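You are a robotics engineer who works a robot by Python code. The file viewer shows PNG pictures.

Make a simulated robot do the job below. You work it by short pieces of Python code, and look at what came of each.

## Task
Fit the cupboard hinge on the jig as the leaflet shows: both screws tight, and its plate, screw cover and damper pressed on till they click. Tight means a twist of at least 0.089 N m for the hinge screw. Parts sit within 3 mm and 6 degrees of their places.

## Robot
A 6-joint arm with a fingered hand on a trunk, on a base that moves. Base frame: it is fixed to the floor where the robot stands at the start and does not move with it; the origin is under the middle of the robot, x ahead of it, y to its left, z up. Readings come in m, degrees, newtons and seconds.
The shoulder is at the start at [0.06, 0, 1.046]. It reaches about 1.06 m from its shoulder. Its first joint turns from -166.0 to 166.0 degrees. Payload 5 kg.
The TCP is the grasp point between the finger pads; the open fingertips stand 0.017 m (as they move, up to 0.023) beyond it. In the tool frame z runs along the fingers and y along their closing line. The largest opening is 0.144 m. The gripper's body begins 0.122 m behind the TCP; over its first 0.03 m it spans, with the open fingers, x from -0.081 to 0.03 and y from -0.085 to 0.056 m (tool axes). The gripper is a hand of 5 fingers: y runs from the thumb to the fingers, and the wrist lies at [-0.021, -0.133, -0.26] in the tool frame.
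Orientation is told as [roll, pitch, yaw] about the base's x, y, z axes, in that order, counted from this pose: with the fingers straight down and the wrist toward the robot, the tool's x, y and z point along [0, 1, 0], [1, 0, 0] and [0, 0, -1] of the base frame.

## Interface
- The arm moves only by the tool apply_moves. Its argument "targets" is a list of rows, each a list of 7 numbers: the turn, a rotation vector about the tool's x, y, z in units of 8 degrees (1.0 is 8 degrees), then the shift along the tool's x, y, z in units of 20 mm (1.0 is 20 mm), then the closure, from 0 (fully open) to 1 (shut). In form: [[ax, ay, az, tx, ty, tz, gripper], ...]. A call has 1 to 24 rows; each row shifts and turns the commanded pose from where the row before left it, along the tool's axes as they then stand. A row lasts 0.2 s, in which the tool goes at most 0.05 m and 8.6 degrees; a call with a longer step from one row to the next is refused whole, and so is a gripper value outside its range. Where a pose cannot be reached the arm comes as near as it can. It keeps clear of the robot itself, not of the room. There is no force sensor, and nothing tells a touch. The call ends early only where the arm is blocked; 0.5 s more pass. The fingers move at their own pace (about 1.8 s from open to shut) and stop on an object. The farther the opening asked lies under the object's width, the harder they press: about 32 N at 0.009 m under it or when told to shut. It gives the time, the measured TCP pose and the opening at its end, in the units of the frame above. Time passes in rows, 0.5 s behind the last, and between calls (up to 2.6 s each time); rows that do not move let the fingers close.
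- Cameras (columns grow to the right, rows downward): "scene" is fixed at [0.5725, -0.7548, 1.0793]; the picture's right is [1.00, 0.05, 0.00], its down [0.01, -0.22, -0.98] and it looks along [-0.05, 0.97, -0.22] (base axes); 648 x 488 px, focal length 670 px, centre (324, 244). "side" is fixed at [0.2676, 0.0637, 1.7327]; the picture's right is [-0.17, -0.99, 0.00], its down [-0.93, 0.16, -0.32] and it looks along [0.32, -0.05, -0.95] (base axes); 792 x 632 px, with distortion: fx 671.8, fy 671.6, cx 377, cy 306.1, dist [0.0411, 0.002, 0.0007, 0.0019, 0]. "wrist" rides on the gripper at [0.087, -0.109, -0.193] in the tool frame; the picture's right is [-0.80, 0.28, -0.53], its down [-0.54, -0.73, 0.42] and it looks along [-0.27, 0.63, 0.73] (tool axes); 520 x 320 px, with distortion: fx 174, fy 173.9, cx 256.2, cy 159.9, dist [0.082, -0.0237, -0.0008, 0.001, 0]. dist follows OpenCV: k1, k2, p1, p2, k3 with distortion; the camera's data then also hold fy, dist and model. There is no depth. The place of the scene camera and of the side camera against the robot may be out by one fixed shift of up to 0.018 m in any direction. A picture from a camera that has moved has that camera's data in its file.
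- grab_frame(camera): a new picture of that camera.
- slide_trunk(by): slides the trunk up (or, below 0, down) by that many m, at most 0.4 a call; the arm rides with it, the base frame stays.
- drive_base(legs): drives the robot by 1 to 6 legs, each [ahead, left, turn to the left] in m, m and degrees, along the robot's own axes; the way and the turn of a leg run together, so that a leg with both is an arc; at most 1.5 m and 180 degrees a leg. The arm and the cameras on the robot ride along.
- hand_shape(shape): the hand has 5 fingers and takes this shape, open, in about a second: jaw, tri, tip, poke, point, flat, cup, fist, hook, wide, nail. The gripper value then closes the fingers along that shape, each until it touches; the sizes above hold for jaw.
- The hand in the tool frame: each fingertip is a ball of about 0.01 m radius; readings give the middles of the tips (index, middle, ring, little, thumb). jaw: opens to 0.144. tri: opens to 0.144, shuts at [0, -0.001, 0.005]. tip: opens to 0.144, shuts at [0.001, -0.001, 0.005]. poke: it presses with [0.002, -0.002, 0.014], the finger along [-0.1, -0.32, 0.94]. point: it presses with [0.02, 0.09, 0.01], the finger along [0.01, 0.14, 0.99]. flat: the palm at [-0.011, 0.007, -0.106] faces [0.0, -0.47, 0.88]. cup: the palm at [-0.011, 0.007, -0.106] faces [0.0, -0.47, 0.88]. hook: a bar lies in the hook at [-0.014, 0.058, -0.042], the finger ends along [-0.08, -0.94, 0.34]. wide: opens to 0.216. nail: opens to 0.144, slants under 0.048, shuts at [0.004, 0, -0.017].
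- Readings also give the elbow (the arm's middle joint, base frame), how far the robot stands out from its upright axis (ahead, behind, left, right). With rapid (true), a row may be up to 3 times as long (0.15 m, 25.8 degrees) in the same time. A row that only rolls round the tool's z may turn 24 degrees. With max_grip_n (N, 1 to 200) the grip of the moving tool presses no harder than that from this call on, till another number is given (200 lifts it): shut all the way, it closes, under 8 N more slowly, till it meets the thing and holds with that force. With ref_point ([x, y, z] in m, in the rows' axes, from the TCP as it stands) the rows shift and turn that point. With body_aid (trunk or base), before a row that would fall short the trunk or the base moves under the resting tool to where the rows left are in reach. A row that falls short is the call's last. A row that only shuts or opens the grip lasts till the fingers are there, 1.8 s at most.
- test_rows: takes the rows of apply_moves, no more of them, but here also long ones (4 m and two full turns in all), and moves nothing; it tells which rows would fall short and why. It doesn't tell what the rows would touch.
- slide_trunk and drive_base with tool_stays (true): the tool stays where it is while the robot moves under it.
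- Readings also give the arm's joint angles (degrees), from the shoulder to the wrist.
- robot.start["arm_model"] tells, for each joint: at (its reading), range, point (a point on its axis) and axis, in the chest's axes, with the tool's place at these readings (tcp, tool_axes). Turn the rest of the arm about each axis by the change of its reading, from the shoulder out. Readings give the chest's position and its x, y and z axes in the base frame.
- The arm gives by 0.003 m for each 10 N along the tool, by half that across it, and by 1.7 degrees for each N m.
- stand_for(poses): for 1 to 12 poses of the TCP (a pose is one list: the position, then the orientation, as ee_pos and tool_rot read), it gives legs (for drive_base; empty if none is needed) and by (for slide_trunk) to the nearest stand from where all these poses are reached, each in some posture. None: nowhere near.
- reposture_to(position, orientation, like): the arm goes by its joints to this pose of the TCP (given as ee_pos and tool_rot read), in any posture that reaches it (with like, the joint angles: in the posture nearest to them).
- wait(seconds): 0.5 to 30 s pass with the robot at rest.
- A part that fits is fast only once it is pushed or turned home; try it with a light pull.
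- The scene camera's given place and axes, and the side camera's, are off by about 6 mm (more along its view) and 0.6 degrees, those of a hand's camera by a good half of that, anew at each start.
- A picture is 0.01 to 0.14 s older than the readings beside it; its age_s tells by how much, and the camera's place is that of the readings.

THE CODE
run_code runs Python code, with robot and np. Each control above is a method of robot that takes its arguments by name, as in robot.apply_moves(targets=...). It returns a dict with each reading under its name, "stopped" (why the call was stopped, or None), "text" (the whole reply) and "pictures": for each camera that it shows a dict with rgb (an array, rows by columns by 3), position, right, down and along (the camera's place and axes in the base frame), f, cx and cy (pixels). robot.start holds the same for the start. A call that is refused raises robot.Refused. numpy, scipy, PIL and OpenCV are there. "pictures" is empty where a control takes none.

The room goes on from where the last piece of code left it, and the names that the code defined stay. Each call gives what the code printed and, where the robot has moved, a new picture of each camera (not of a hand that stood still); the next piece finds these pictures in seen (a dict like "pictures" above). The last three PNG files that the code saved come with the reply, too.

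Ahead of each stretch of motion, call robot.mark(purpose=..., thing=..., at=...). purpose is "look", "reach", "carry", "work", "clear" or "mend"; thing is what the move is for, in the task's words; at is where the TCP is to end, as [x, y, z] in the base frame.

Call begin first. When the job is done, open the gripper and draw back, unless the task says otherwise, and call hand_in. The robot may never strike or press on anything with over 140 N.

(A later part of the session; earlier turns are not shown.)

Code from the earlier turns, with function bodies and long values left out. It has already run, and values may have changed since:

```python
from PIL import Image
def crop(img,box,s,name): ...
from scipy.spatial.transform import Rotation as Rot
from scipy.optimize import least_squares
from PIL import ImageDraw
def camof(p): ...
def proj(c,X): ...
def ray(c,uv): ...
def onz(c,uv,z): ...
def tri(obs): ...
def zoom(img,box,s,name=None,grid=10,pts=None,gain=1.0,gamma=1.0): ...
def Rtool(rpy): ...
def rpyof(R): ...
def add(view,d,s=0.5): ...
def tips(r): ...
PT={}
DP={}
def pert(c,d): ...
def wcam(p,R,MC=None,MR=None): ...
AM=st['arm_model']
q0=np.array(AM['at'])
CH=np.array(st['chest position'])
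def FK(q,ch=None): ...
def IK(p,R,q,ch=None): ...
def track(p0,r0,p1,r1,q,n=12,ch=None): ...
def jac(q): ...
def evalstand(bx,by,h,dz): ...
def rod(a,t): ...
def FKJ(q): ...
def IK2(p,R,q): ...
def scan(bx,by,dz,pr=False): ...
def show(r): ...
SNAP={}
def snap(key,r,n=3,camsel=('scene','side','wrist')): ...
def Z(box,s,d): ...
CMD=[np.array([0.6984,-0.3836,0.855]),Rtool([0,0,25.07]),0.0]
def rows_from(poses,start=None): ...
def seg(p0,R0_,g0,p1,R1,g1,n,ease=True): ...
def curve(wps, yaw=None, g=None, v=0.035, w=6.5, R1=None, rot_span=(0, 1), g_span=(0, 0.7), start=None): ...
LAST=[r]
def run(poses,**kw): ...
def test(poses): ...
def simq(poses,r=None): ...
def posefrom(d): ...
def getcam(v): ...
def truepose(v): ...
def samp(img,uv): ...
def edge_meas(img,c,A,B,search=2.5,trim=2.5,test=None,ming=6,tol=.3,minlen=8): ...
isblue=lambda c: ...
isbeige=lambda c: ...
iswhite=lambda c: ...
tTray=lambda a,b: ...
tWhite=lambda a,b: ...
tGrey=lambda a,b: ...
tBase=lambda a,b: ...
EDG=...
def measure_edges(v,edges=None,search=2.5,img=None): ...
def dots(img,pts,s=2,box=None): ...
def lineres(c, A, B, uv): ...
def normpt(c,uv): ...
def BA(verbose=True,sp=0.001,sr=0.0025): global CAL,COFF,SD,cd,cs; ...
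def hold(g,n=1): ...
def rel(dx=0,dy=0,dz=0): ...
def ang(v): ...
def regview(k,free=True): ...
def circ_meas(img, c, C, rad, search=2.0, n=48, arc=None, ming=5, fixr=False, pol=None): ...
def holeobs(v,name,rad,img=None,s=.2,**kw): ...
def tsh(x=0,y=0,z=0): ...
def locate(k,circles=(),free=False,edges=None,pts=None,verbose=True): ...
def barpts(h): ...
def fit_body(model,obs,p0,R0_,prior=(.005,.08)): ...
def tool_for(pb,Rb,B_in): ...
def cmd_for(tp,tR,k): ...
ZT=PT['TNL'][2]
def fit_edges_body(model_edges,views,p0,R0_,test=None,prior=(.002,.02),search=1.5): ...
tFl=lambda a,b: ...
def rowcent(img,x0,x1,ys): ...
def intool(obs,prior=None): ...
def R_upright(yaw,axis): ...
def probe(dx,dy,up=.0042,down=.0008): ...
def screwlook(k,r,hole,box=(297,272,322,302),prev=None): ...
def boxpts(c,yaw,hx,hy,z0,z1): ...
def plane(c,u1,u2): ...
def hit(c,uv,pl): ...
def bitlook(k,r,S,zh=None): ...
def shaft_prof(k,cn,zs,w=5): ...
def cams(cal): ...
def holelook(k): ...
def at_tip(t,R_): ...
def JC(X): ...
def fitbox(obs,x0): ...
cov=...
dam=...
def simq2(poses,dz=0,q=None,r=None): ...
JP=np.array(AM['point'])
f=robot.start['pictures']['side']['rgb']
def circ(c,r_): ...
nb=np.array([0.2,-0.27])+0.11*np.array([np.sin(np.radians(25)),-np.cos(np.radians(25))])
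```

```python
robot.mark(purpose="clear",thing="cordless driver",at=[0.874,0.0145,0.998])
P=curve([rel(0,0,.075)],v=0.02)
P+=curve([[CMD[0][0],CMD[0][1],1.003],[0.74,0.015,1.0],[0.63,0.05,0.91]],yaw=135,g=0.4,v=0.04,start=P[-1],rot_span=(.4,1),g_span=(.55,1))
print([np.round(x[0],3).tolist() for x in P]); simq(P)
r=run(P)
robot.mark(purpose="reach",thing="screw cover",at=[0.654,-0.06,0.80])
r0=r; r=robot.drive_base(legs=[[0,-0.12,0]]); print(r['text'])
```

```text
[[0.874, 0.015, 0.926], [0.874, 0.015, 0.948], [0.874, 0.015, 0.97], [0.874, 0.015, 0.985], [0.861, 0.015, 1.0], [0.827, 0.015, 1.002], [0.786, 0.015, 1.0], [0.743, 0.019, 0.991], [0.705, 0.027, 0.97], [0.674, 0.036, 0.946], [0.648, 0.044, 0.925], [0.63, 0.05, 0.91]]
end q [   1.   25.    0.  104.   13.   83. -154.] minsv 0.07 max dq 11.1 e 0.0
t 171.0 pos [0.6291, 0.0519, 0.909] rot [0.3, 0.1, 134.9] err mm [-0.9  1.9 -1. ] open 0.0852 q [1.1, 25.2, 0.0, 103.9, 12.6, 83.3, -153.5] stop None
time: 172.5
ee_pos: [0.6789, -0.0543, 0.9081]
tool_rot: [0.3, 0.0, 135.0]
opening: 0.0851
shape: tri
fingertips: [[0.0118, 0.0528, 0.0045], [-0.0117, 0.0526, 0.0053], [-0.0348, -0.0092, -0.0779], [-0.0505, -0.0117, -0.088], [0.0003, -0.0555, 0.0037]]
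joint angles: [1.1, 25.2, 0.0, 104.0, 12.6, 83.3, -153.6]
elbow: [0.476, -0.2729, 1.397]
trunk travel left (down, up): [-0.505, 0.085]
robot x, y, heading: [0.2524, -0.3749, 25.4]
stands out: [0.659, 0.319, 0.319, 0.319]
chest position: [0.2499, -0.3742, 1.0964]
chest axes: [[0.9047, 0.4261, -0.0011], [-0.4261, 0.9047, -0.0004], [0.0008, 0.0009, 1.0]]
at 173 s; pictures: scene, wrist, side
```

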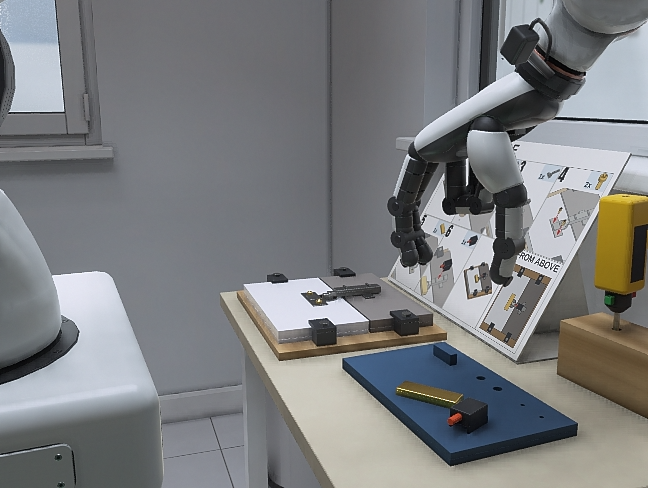

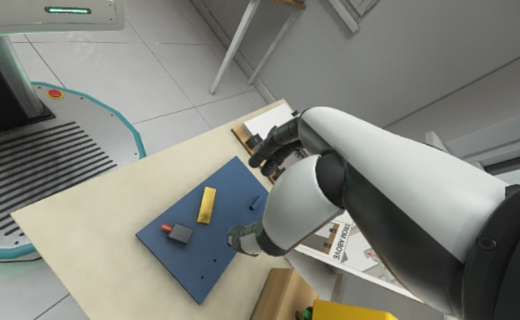

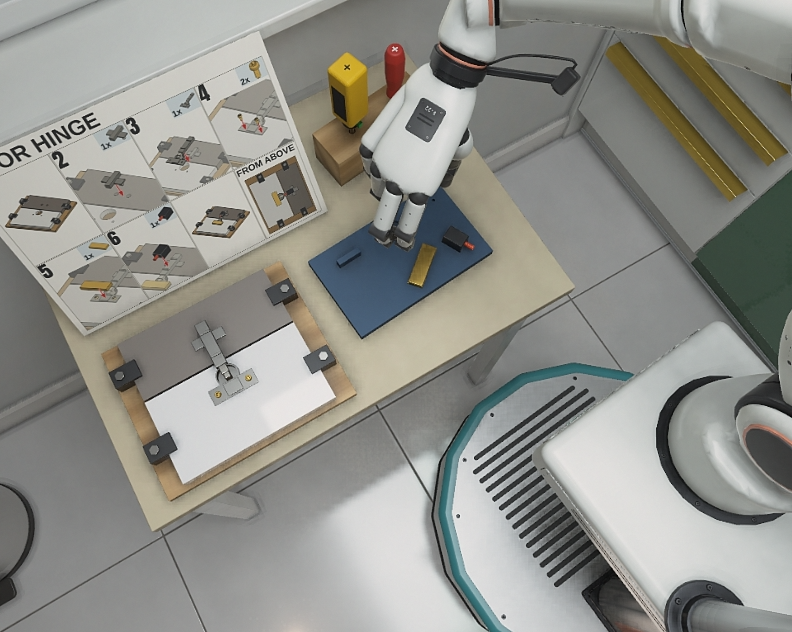

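```python
CMD[0]=CMD[0]+[0.0498,-0.106,0]; LAST[0]=r
r=robot.hand_shape(shape='tip'); CMD[2]=0; LAST[0]=r; print(r['ee_pos'],r['tool_rot'],r['fingertips'])
P=curve([[0.6538,-0.0601,0.85],[0.6538,-0.0601,0.797]],yaw=150.2,g=0.43,v=0.025,rot_span=(0,.8)); simq(P); test(P)
r=run(P,max_grip_n=15); print(r['fingertips'])
d=snap('w51',r); p,R=locate('w51',free=True)
```

```text
[0.679, -0.0543, 0.9082] [0.3, 0.0, 134.9] [[0.0008, 0.0804, 0.0045], [-0.0129, -0.0065, -0.0612], [-0.0348, -0.0092, -0.0779], [-0.0505, -0.0117, -0.088], [0.0011, -0.0818, 0.0031]]
end q [  -2.   38.    0.  104.   12.   77. -167.] minsv 0.119 max dq 3.7 e 0.0
every row is in reach
fingertips at the last pose, as now bent (base frame): [[0.581, -0.021, 0.792], [0.664, -0.052, 0.856], [0.678, -0.035, 0.874], [0.688, -0.022, 0.884], [0.723, -0.102, 0.793]]
t 175.5 pos [0.6521, -0.0595, 0.7958] rot [0.2, 0.1, 150.1] err mm [-1.7  0.6 -1.2] open 0.082 q [-1.9, 37.3, 0.0, 104.2, 12.0, 76.8, -166.3] stop None
[[0.0002, 0.0509, 0.0062], [-0.0134, -0.0051, -0.0668], [-0.0348, -0.0092, -0.0779], [-0.0519, -0.0103, -0.088], [-0.0002, -0.0522, 0.0032]]
w51 true [ 0.6519 -0.0596  0.7958] [  0.2    0.09 150.11] -cmd mm [-1.9  0.5 -1.2] sd [0.5 0.9 0.5] edges 2 maxres 0.2
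at 175 s; pictures: scene, wrist, side
```

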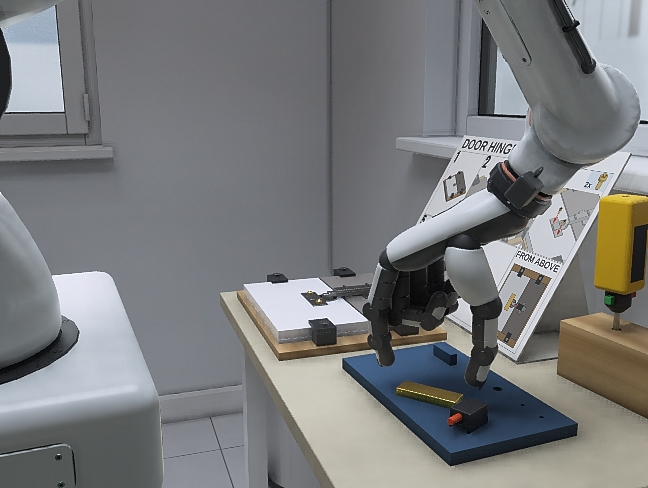

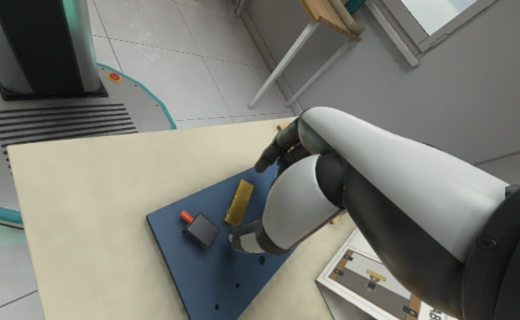

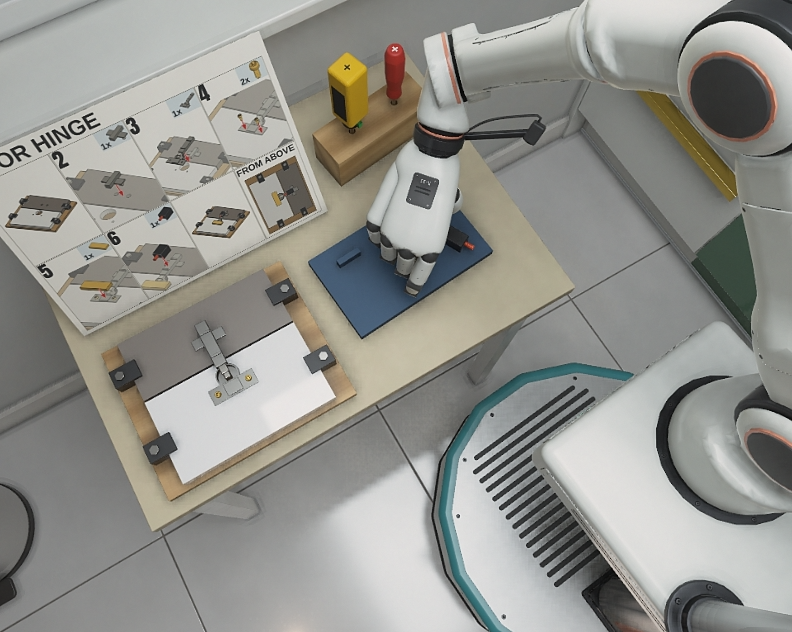

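```python
def corners(x,top=1):
    Rz=Rot.from_euler('z',x[2],degrees=True).as_matrix(); return np.array([np.r_[x[:2],ZT]+Rz@[s[0]*x[3]/2,s[1]*x[4]/2,top*x[5]] for s in ((1,1),(1,-1),(-1,-1),(-1,1))])
for i in range(4): PT[f'c{i+1}']=corners(cov)[i]; PT[f'd{i+1}']=corners(dam)[i]
print(EDG)
c=getcam('w51'); ft=np.array(r['fingertips'])[[0,4]]; FT=p+ft@R.T
allp=np.vstack([corners(cov),corners(cov,0),corners(dam),corners(dam,0),FT,[PT[n] for n in ('TFR','TNR','TNL')]])
zoom(d['wrist'],(140,145,290,270),10,'a.png',gamma=.7,pts=proj(c,allp))
zoom(d['scene'],(360,325,505,440),10,'b.png',gamma=.7,pts=proj(cs,np.vstack([allp,FT-[0,0,.0105]])))
```

```text
[('TFL', 'TFR', <function <lambda> at 0x7f9352038d60>, 0.01), ('TFR', 'TNR', <function <lambda> at 0x7f9352038d60>, 0.01), ('TNR', 'TNL', <function <lambda> at 0x7f9352038d60>, 0.01), ('TNL', 'TFL', <function <lambda> at 0x7f9352038d60>, 0.01), ('WFL', 'WFR', <function <lambda> at 0x7f9352038e00>, 0), ('WFR', 'WNR', <function <lambda> at 0x7f9352038e00>, 0.018), ('WNR', 'WNL', <function <lambda> at 0x7f9352038e00>, 0.018), ('WNL', 'WFL', <function <lambda> at 0x7f9352038e00>, 0.018), ('GFL', 'GFR', <function <lambda> at 0x7f9352038ea0>, 0.018)]
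at 175 s; pictures: a.png, b.png
```

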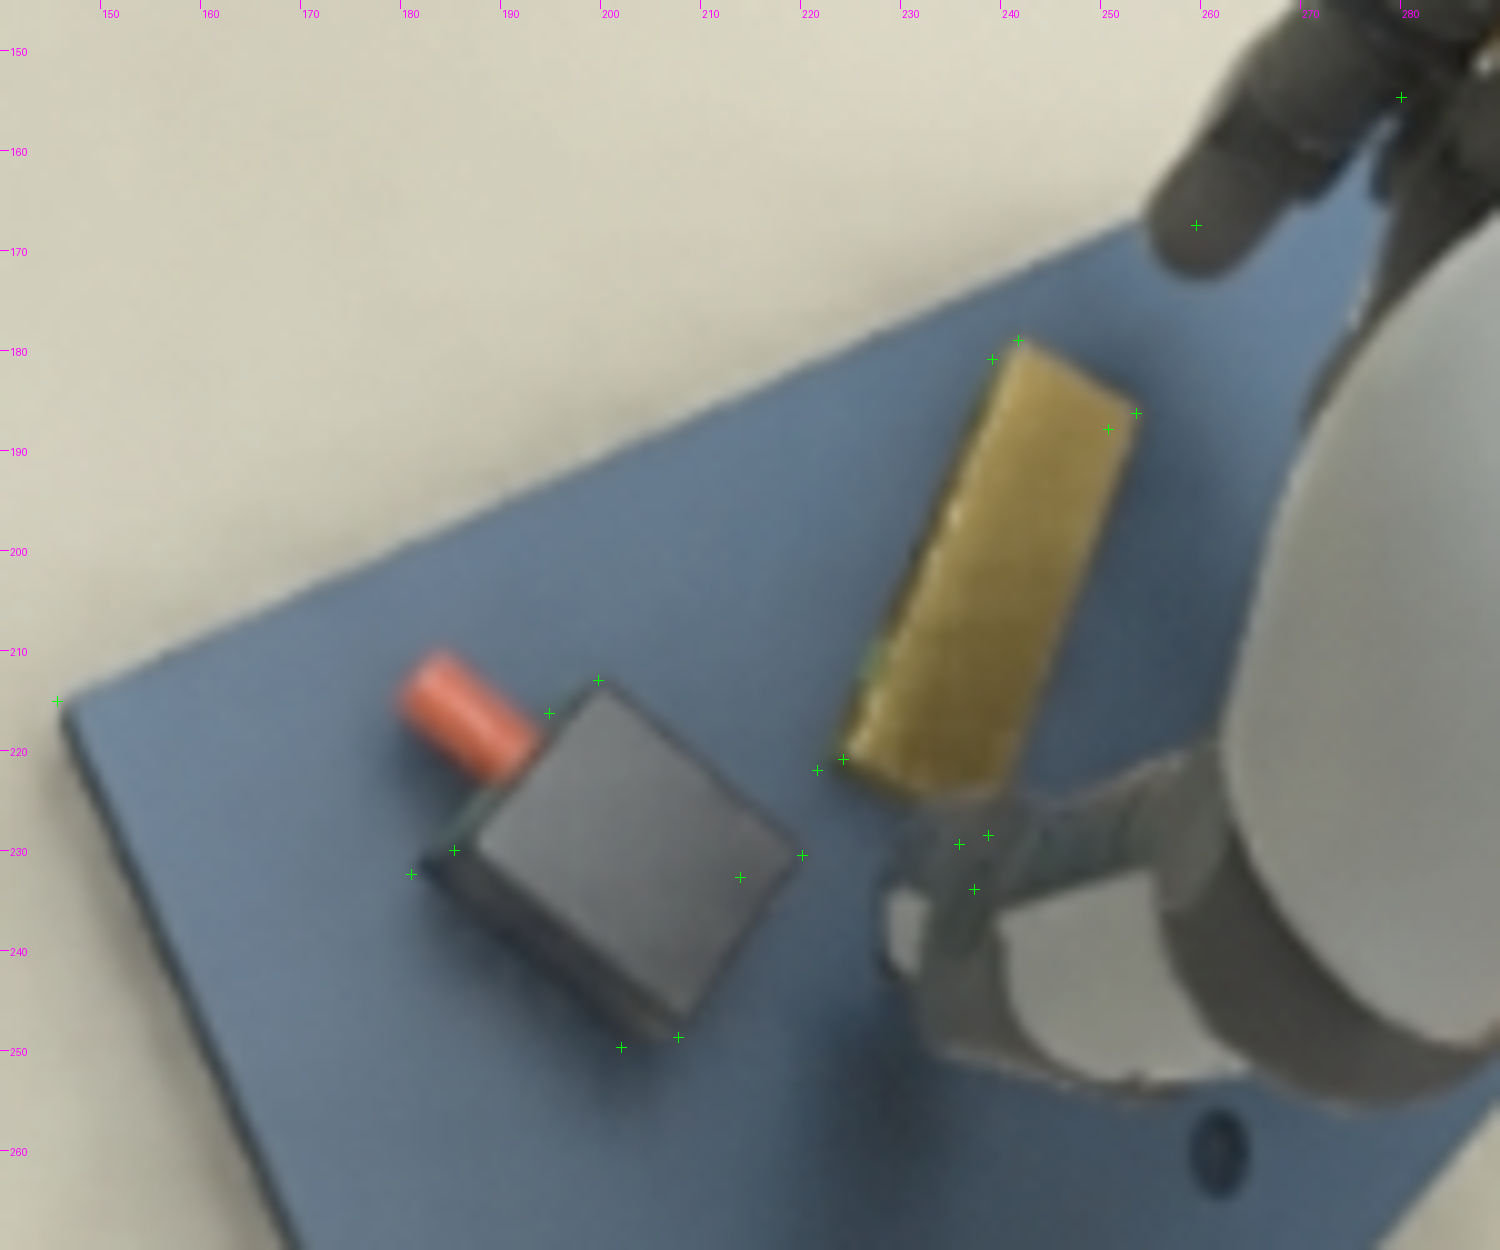

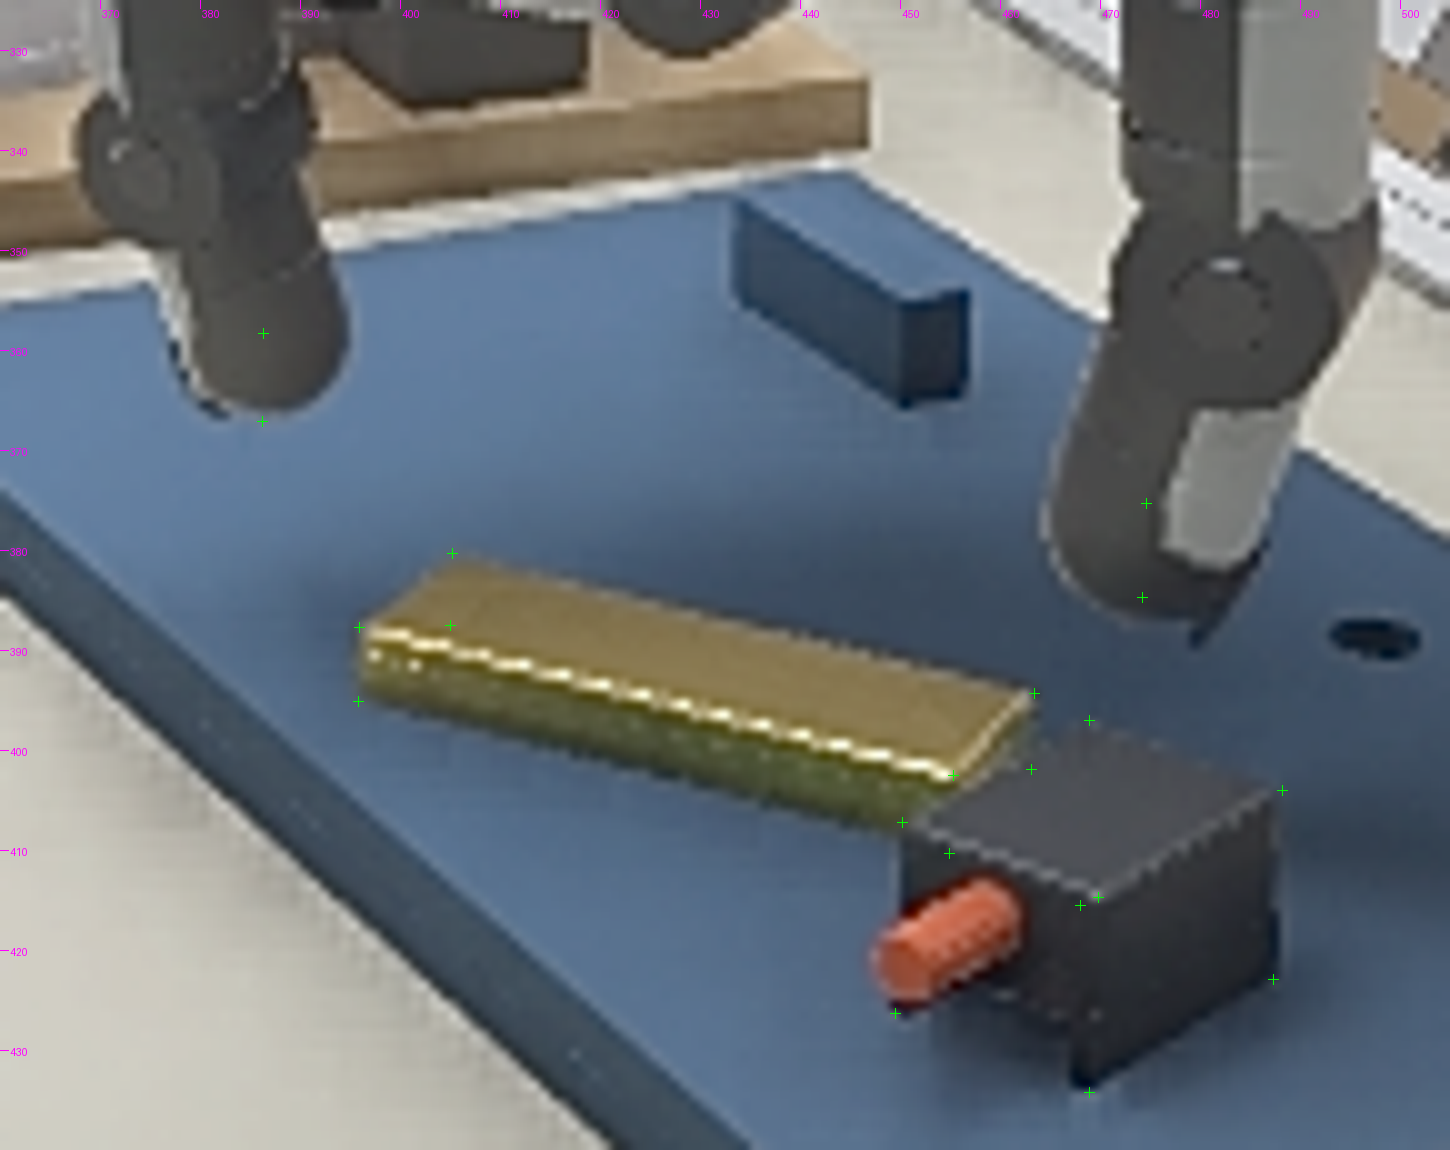

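```python
robot.mark(purpose="reach",thing="screw cover",at=[0.6552,-0.06,0.7718])
P=curve([[0.6552,-0.06,0.785],[0.6552,-0.06,0.7718]],v=0.007,g=0.445)
r=run(P); r=run(hold(1.0,1),max_grip_n=12); print(r['fingertips'])
d=snap('w52',r); p,R=locate('w52',free=True); c=getcam('w52')
allp=np.vstack([corners(cov),corners(cov,0),corners(dam)])
zoom(d['wrist'],(170,160,290,270),11,'a.png',gamma=.7,pts=proj(c,allp))
zoom(d['scene'],(370,345,495,440),12,'b.png',gamma=.7,pts=proj(cs,allp))
```

```text
t 176.5 pos [0.6531, -0.0606, 0.7718] rot [0.3, 0.0, 150.0] err mm [-2.1 -0.6  0. ] open 0.0809 q [-1.9, 40.3, 0.0, 103.4, 13.4, 74.6, -166.9] stop None
t 178.0 pos [0.6543, -0.0591, 0.7722] rot [0.2, 0.0, 150.0] err mm [-0.9  0.9  0.4] open 0.0633 q [-1.8, 40.3, 0.0, 103.4, 13.4, 74.6, -166.9] stop None
[[-0.0003, 0.0424, 0.006], [-0.0125, -0.0049, -0.0754], [-0.0354, -0.0098, -0.0848], [-0.0506, -0.0095, -0.0938], [-0.0002, -0.0433, 0.0035]]
w52 true [ 0.6539 -0.0595  0.771 ] [  0.43   0.27 149.68] -cmd mm [-1.3  0.5 -0.8] sd [0.5 1.  0.5] edges 3 maxres 3.3
at 178 s; pictures: scene, wrist, side, a.png, b.png
```

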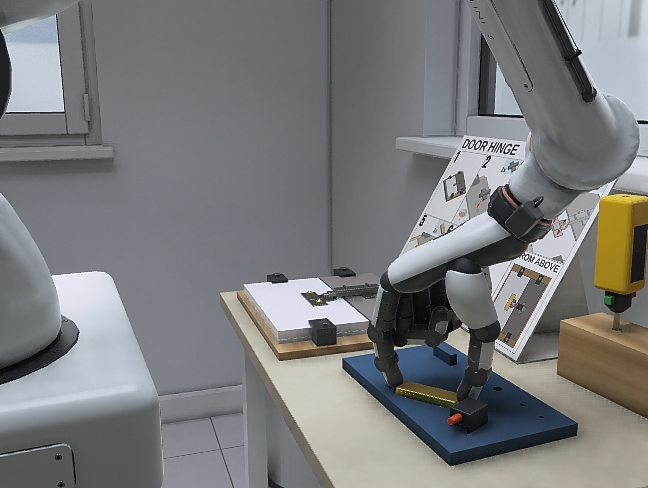

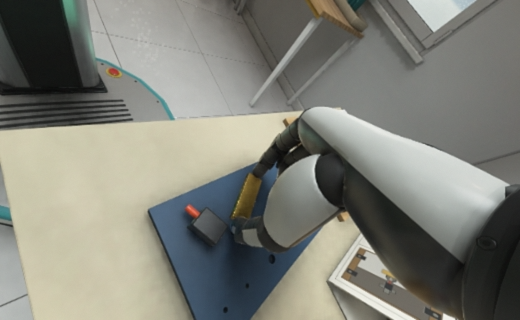

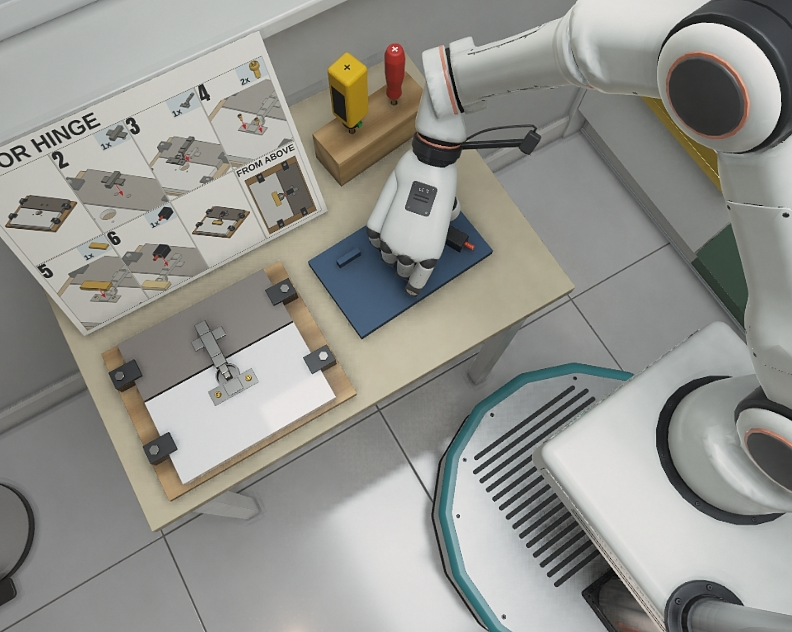

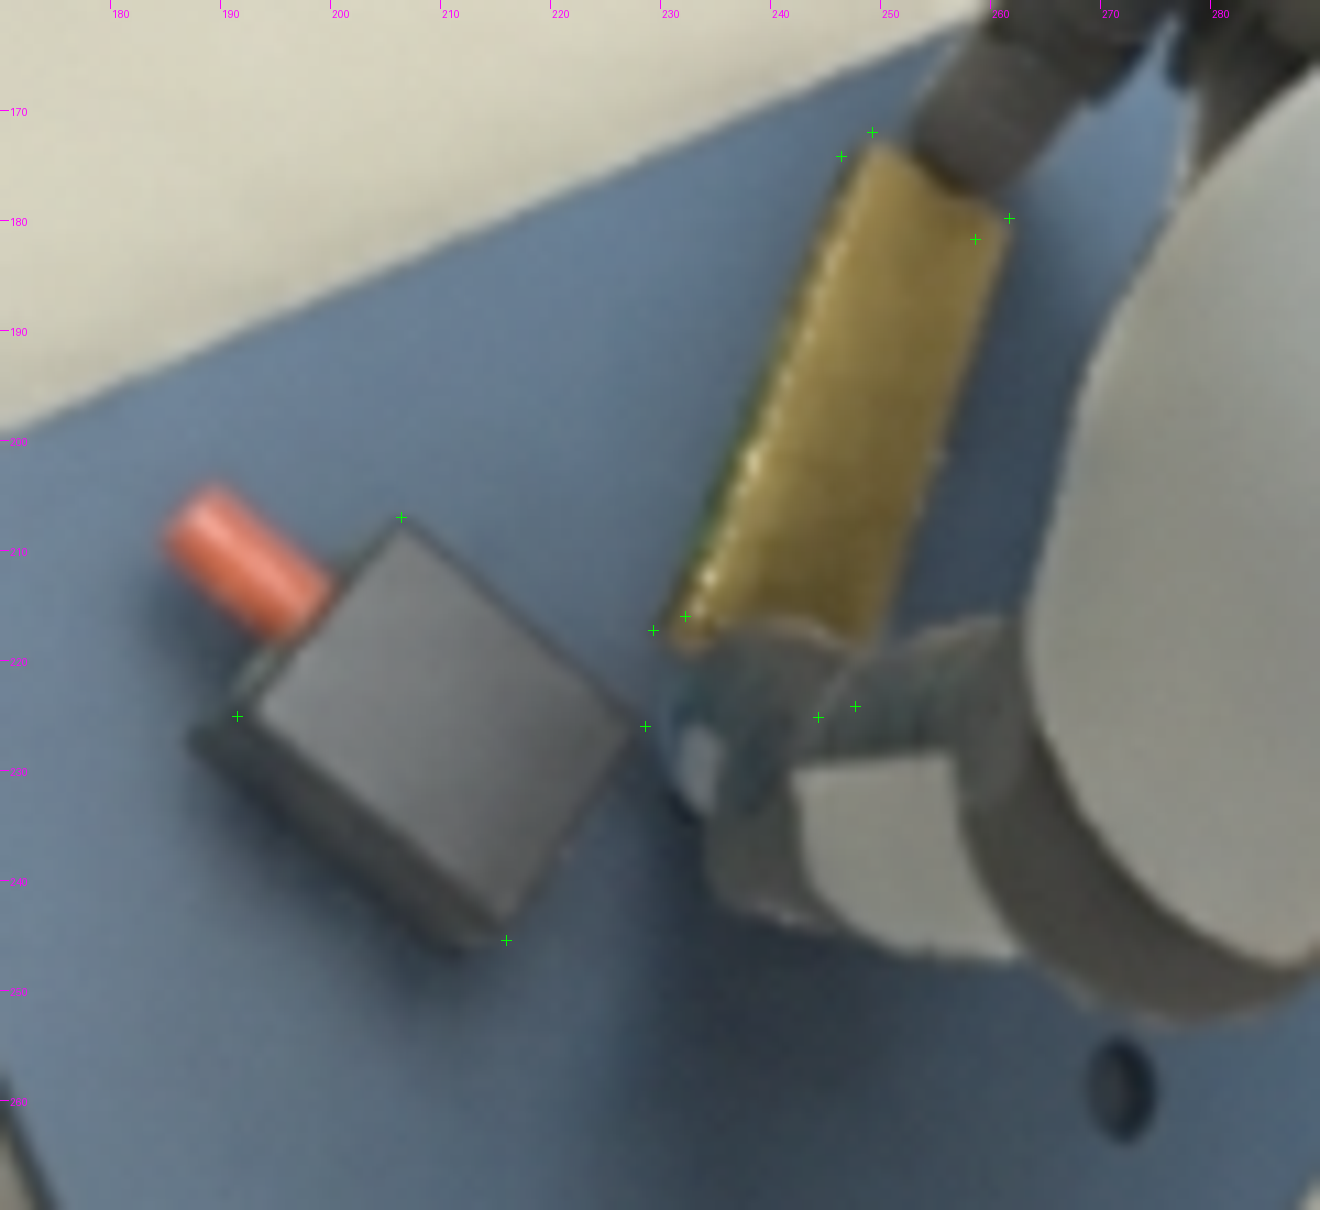

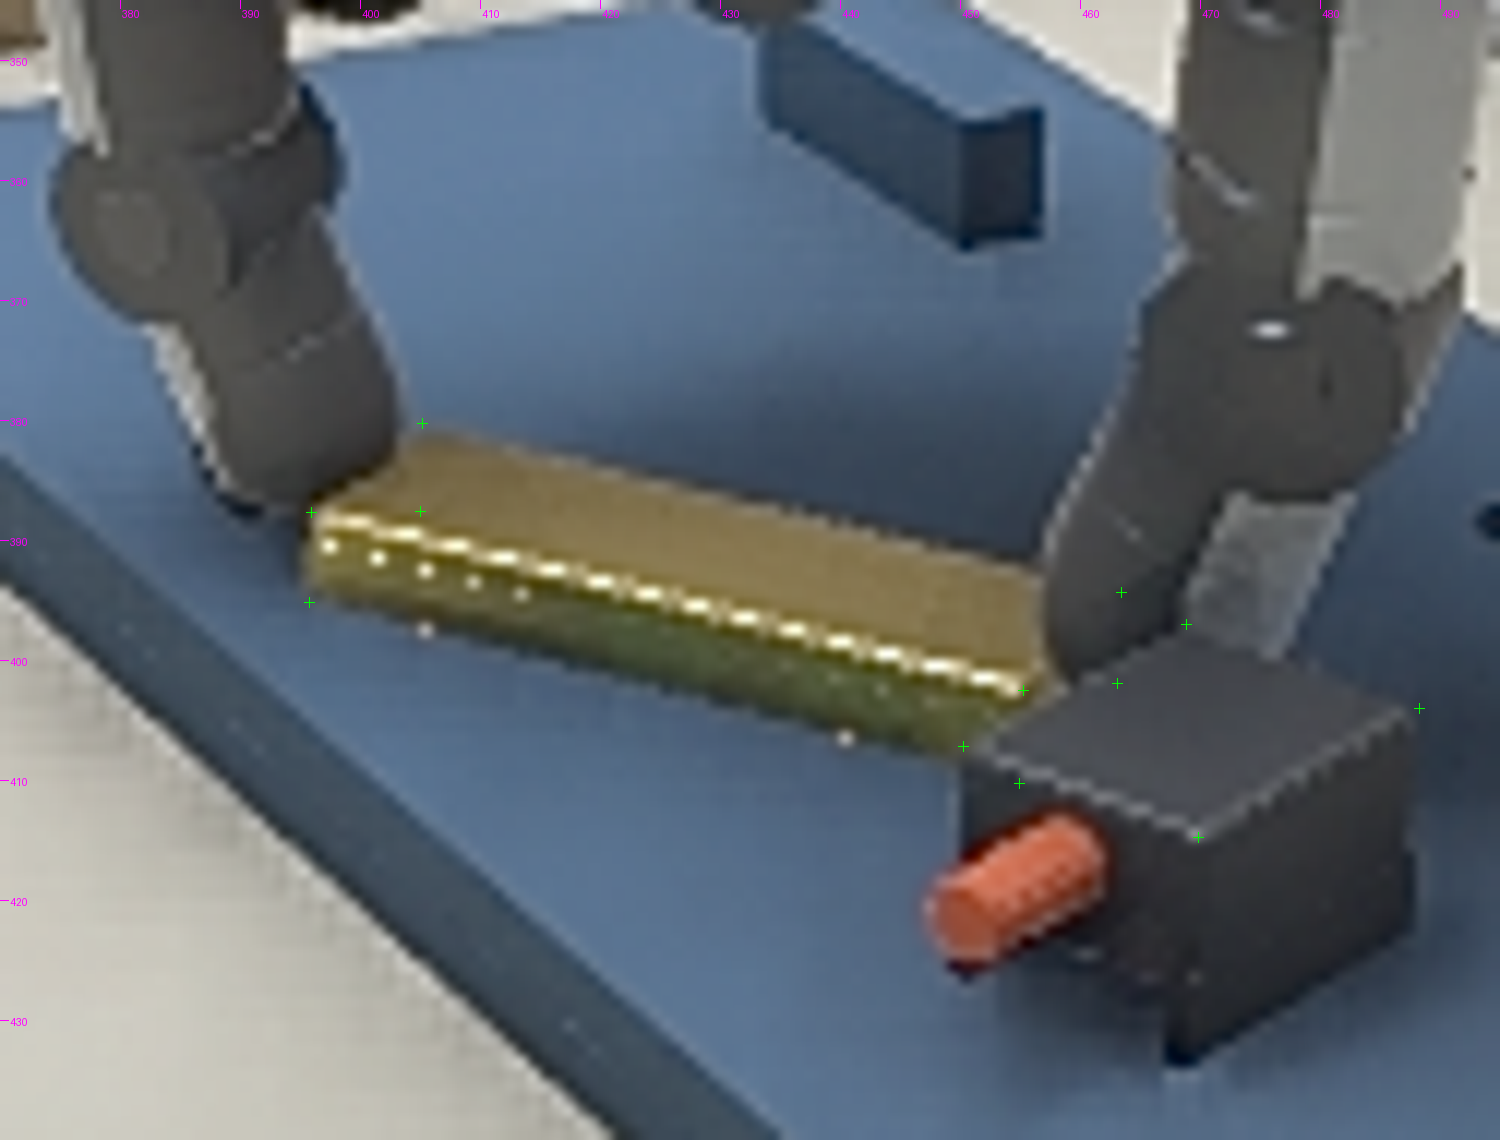

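```python
robot.mark(purpose="carry",thing="screw cover",at=[0.5083,0.2455,0.80])
r=run(curve([rel(0,0,0.014)],v=0.004)); print(r['fingertips'])
d=snap('w53',r)
im=Image.new('RGB',(1500,1000)); im.paste(zoom(SNAP['w52']['wrist'],(215,160,275,240),12,gamma=.7),(0,0)); im.paste(zoom(d['wrist'],(215,160,275,240),12,gamma=.7),(750,0)); im.save('a.png')
zoom(d['scene'],(370,345,495,440),12,'b.png',gamma=.7,pts=proj(cs,np.vstack([corners(cov),corners(cov,0)])+[0,0,.014]))
```

```text
t 179.3 pos [0.6539, -0.0599, 0.7846] rot [0.2, 0.1, 150.1] err mm [-1.3  0.1 -1.2] open 0.0393 q [-1.9, 38.7, 0.0, 103.7, 12.6, 75.8, -166.5] stop None
[[-0.0004, 0.03, 0.0053], [-0.0133, -0.0057, -0.0686], [-0.0338, -0.0106, -0.0785], [-0.0508, -0.0122, -0.0878], [-0.0001, -0.0299, 0.0036]]
at 180 s; pictures: scene, wrist, side, a.png, b.png
```

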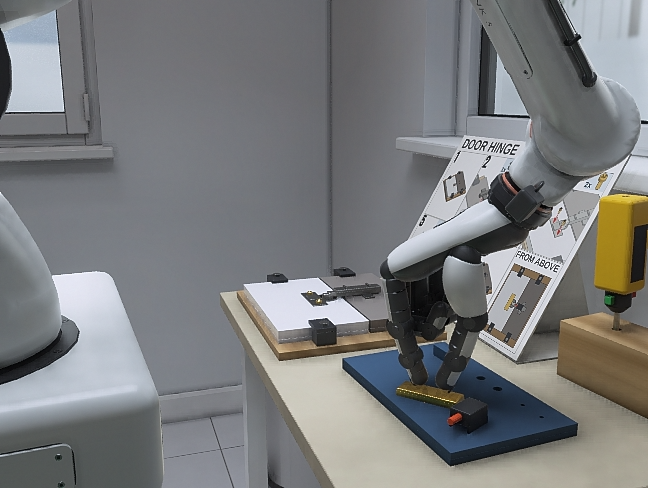

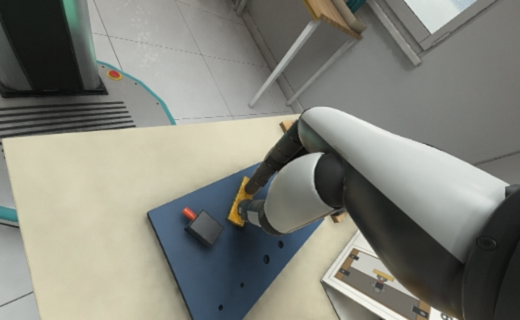

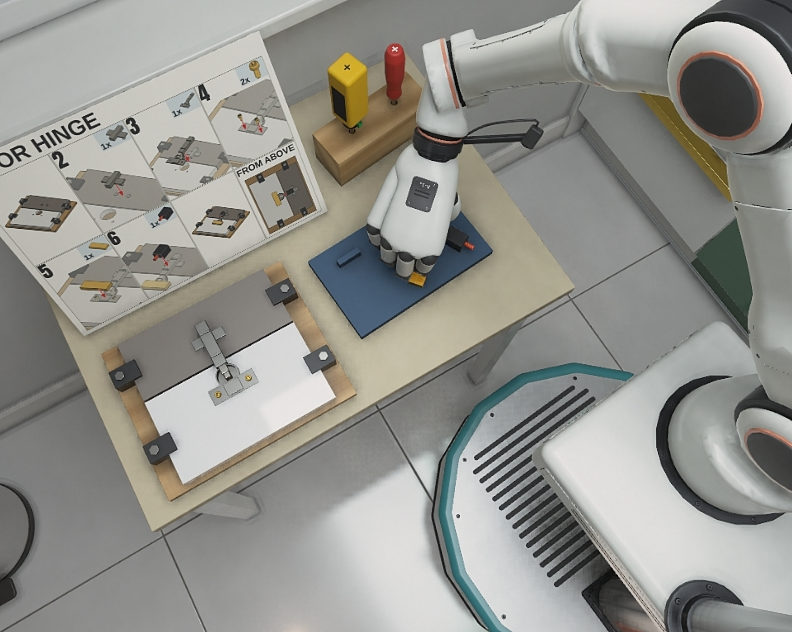

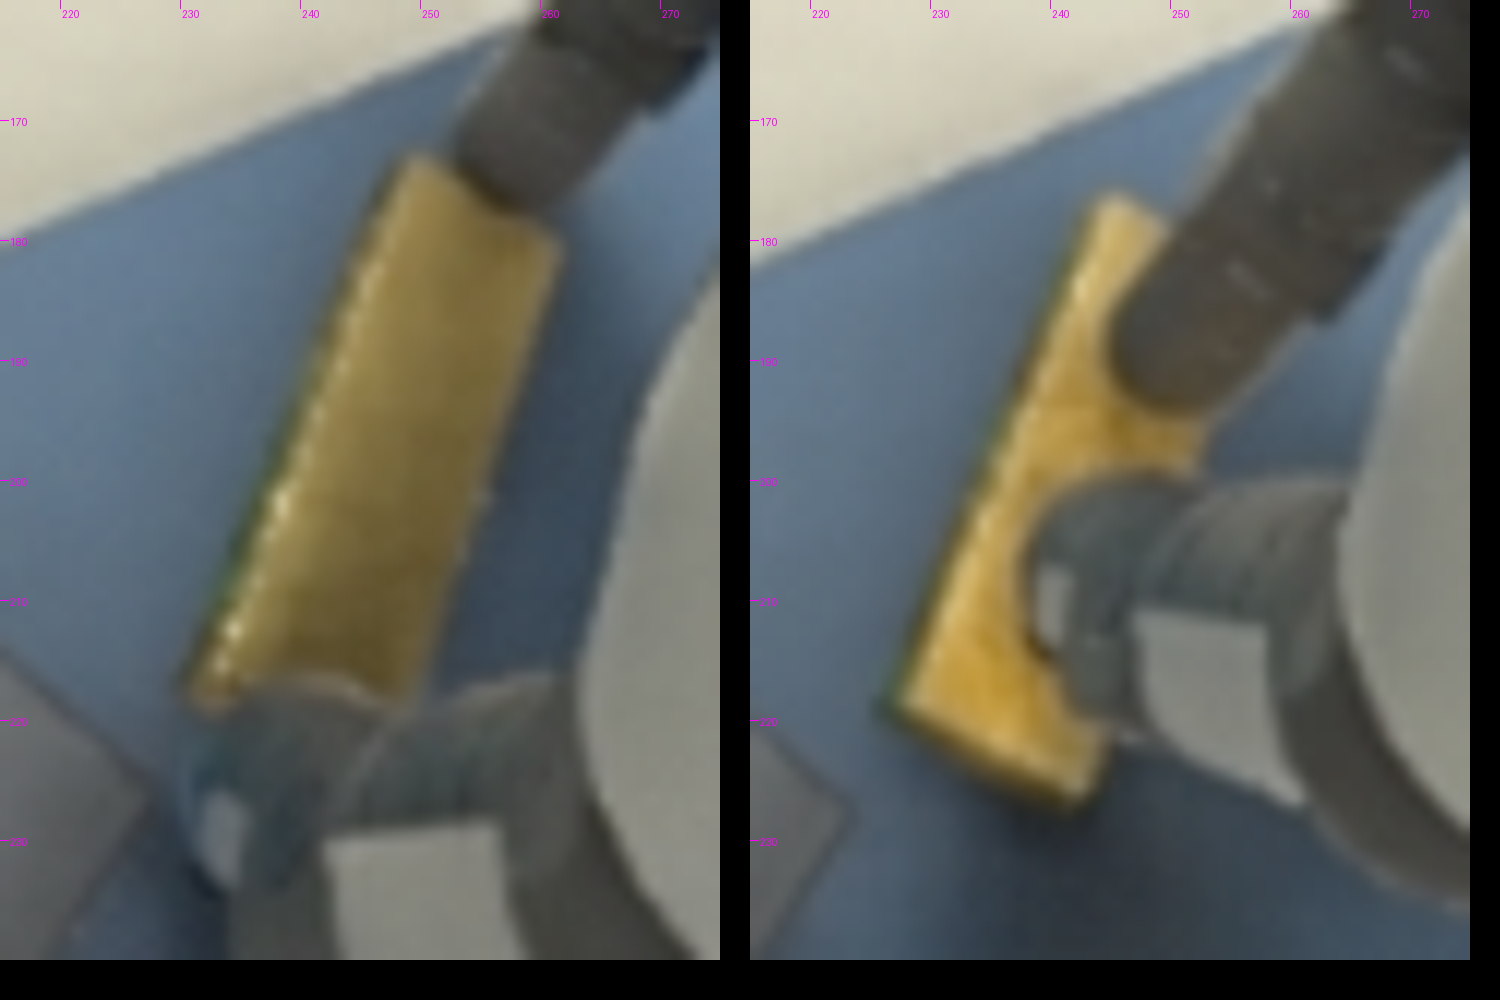

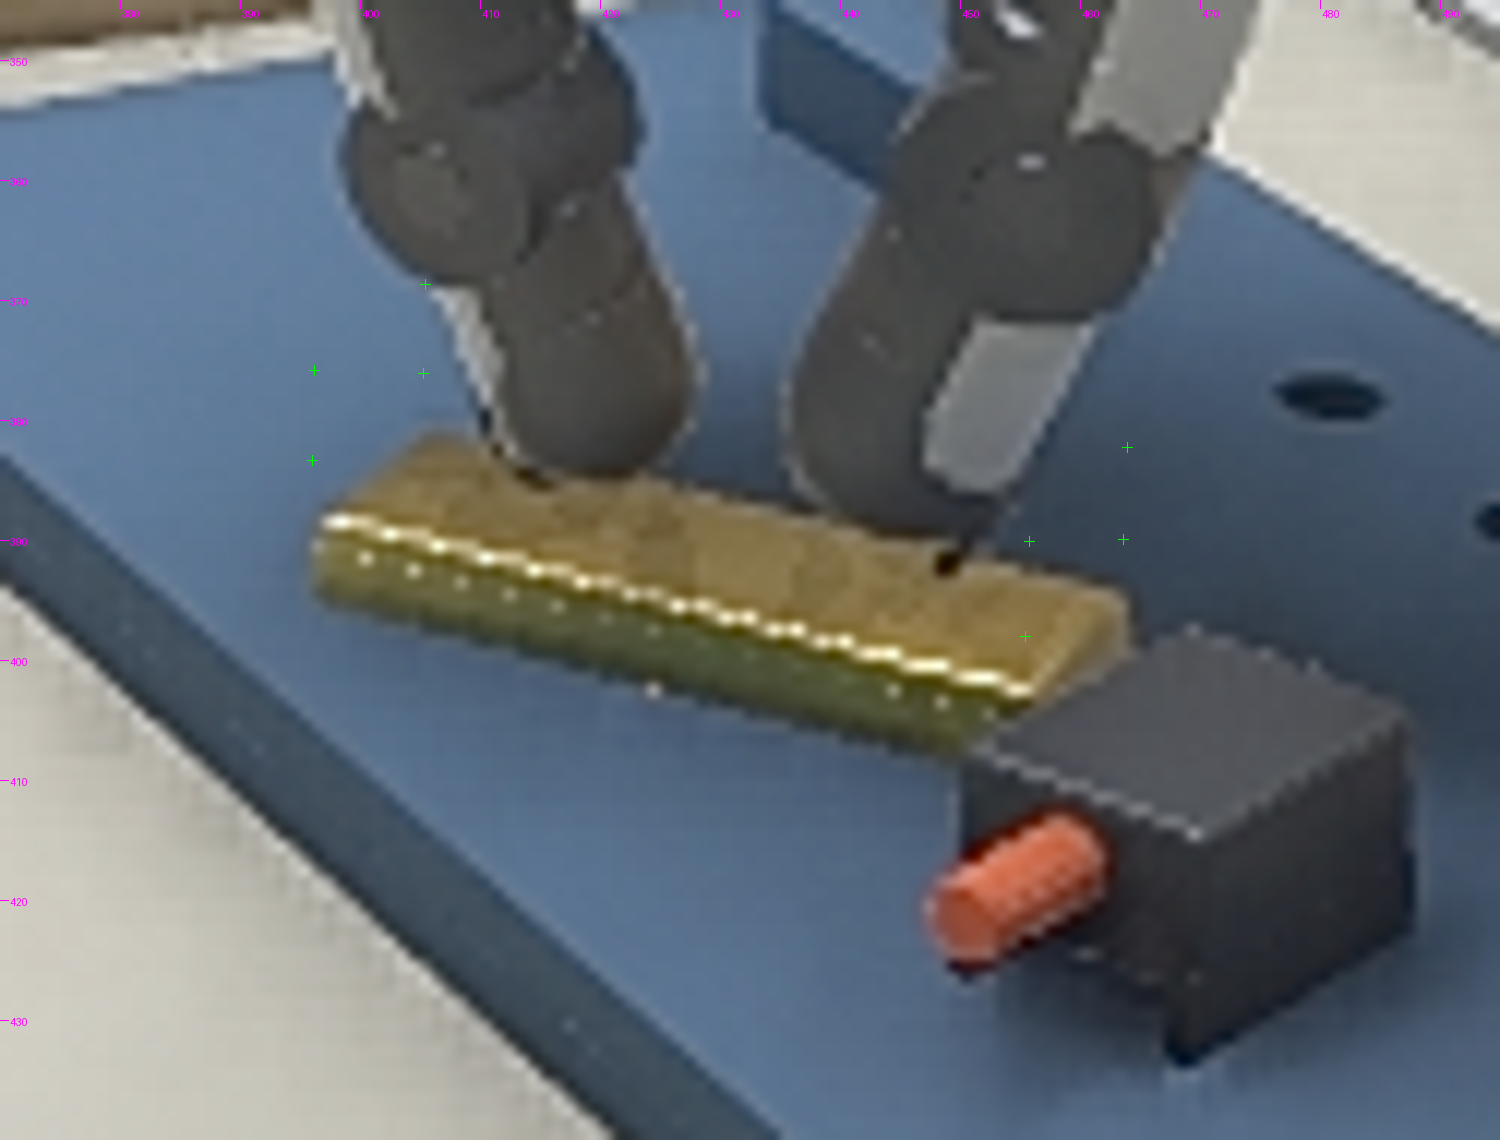

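```python
L=[(k,SNAP[k]['r'].get('shape'),SNAP[k]['r'].get('opening'),SNAP[k]['r'].get('ee_pos'),SNAP[k]['r'].get('tool_rot'),np.array(SNAP[k]['r'].get('fingertips'))[[0,4]].tolist()) for k in SNAP if SNAP[k]['r'].get('shape')=='nail']
for l in L: print(l)
ks=[l[0] for l in L][:12]; im=Image.new('RGB',(1600,1200))
for i,k in enumerate(ks):
    u=proj(cs,np.array(SNAP[k]['r']['ee_pos'])).round().astype(int)
    z=zoom(SNAP[k]['scene'],(u[0]-50,u[1]-70,u[0]+50,u[1]+30),4,gamma=.6,grid=0); ImageDraw.Draw(z).text((5,5),k,fill=(255,0,0)); im.paste(z,(400*(i%4),400*(i//4)))
im.save('a.png')
```

```text
('w18', 'nail', 0.0216, [0.7516, -0.0723, 0.7952], [0.1, 0.0, 20.0], [[0.0039, 0.0189, -0.0162], [0.0029, -0.0217, -0.0188]])
('w19', 'nail', 0.0208, [0.7531, -0.0754, 0.749], [-0.1, 0.0, 20.2], [[0.0037, 0.0204, -0.0159], [0.0028, -0.0216, -0.0179]])
('w20', 'nail', 0.0039, [0.7522, -0.0746, 0.7492], [0.0, 0.0, 20.2], [[0.0048, 0.0101, -0.0176], [0.0036, -0.0141, -0.0188]])
('w21', 'nail', 0.0011, [0.7539, -0.0754, 0.753], [-0.1, 0.0, 20.2], [[0.0048, 0.009, -0.0162], [0.0043, -0.0137, -0.0179]])
('w22', 'nail', 0.001, [0.7534, -0.0735, 0.7576], [-0.1, 0.0, 20.2], [[0.0048, 0.009, -0.0162], [0.0033, -0.0117, -0.0185]])
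('w23', 'nail', 0.0004, [0.754, -0.0742, 0.7923], [-0.1, 0.0, 20.2], [[0.0048, 0.009, -0.0162], [0.0036, -0.0114, -0.0187]])
('w24', 'nail', 0.0001, [0.4997, 0.2682, 0.7991], [0.1, 0.0, -8.3], [[0.0054, 0.0078, -0.0144], [0.0027, -0.0124, -0.0189]])
('w25', 'nail', 0.0001, [0.5004, 0.2677, 0.7789], [8.5, -4.0, 39.6], [[0.0054, 0.0085, -0.0151], [0.0026, -0.0116, -0.0185]])
('w26', 'nail', 0.0002, [0.5005, 0.27, 0.7749], [8.6, -4.0, 39.6], [[0.0054, 0.0085, -0.0151], [0.0026, -0.0116, -0.0185]])
('w27', 'nail', 0.0001, [0.5, 0.2665, 0.776], [8.6, -4.0, 39.6], [[0.004, 0.0096, -0.0165], [0.0026, -0.0116, -0.0185]])
('w28', 'nail', 0.0062, [0.5, 0.2664, 0.7761], [8.5, -3.9, 39.6], [[0.0042, 0.0134, -0.0155], [0.0026, -0.0136, -0.0179]])
('w29', 'nail', 0.021, [0.7674, -0.1016, 0.7725], [0.3, 0.0, 50.1], [[0.0043, 0.0217, -0.0167], [0.0032, -0.022, -0.0179]])
('w30', 'nail', 0.021, [0.7682, -0.1006, 0.7507], [0.5, 0.1, 50.0], [[0.0043, 0.0217, -0.0167], [0.0032, -0.022, -0.0179]])
('w31', 'nail', 0.0022, [0.7693, -0.1024, 0.7568], [0.4, 0.0, 50.1], [[0.0048, 0.0086, -0.016], [0.0035, -0.0143, -0.0179]])
('w32', 'nail', 0.0022, [0.7698, -0.1019, 0.7913], [0.4, 0.0, 50.1], [[0.0048, 0.0086, -0.016], [0.0035, -0.0143, -0.0179]])
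('w33', 'nail', 0.0022, [0.5197, 0.2185, 0.7812], [0.2, 0.1, 20.1], [[0.0048, 0.0086, -0.016], [0.0035, -0.0143, -0.0179]])
('w34', 'nail', 0.0005, [0.5214, 0.2196, 0.7746], [0.2, 0.0, 20.1], [[0.0048, 0.0086, -0.016], [0.0035, -0.0143, -0.0179]])
('w35', 'nail', 0.0218, [0.5186, 0.2192, 0.8191], [0.2, 0.0, 20.0], [[0.0041, 0.0217, -0.0146], [0.0025, -0.022, -0.0182]])
at 180 s; pictures: a.png
```

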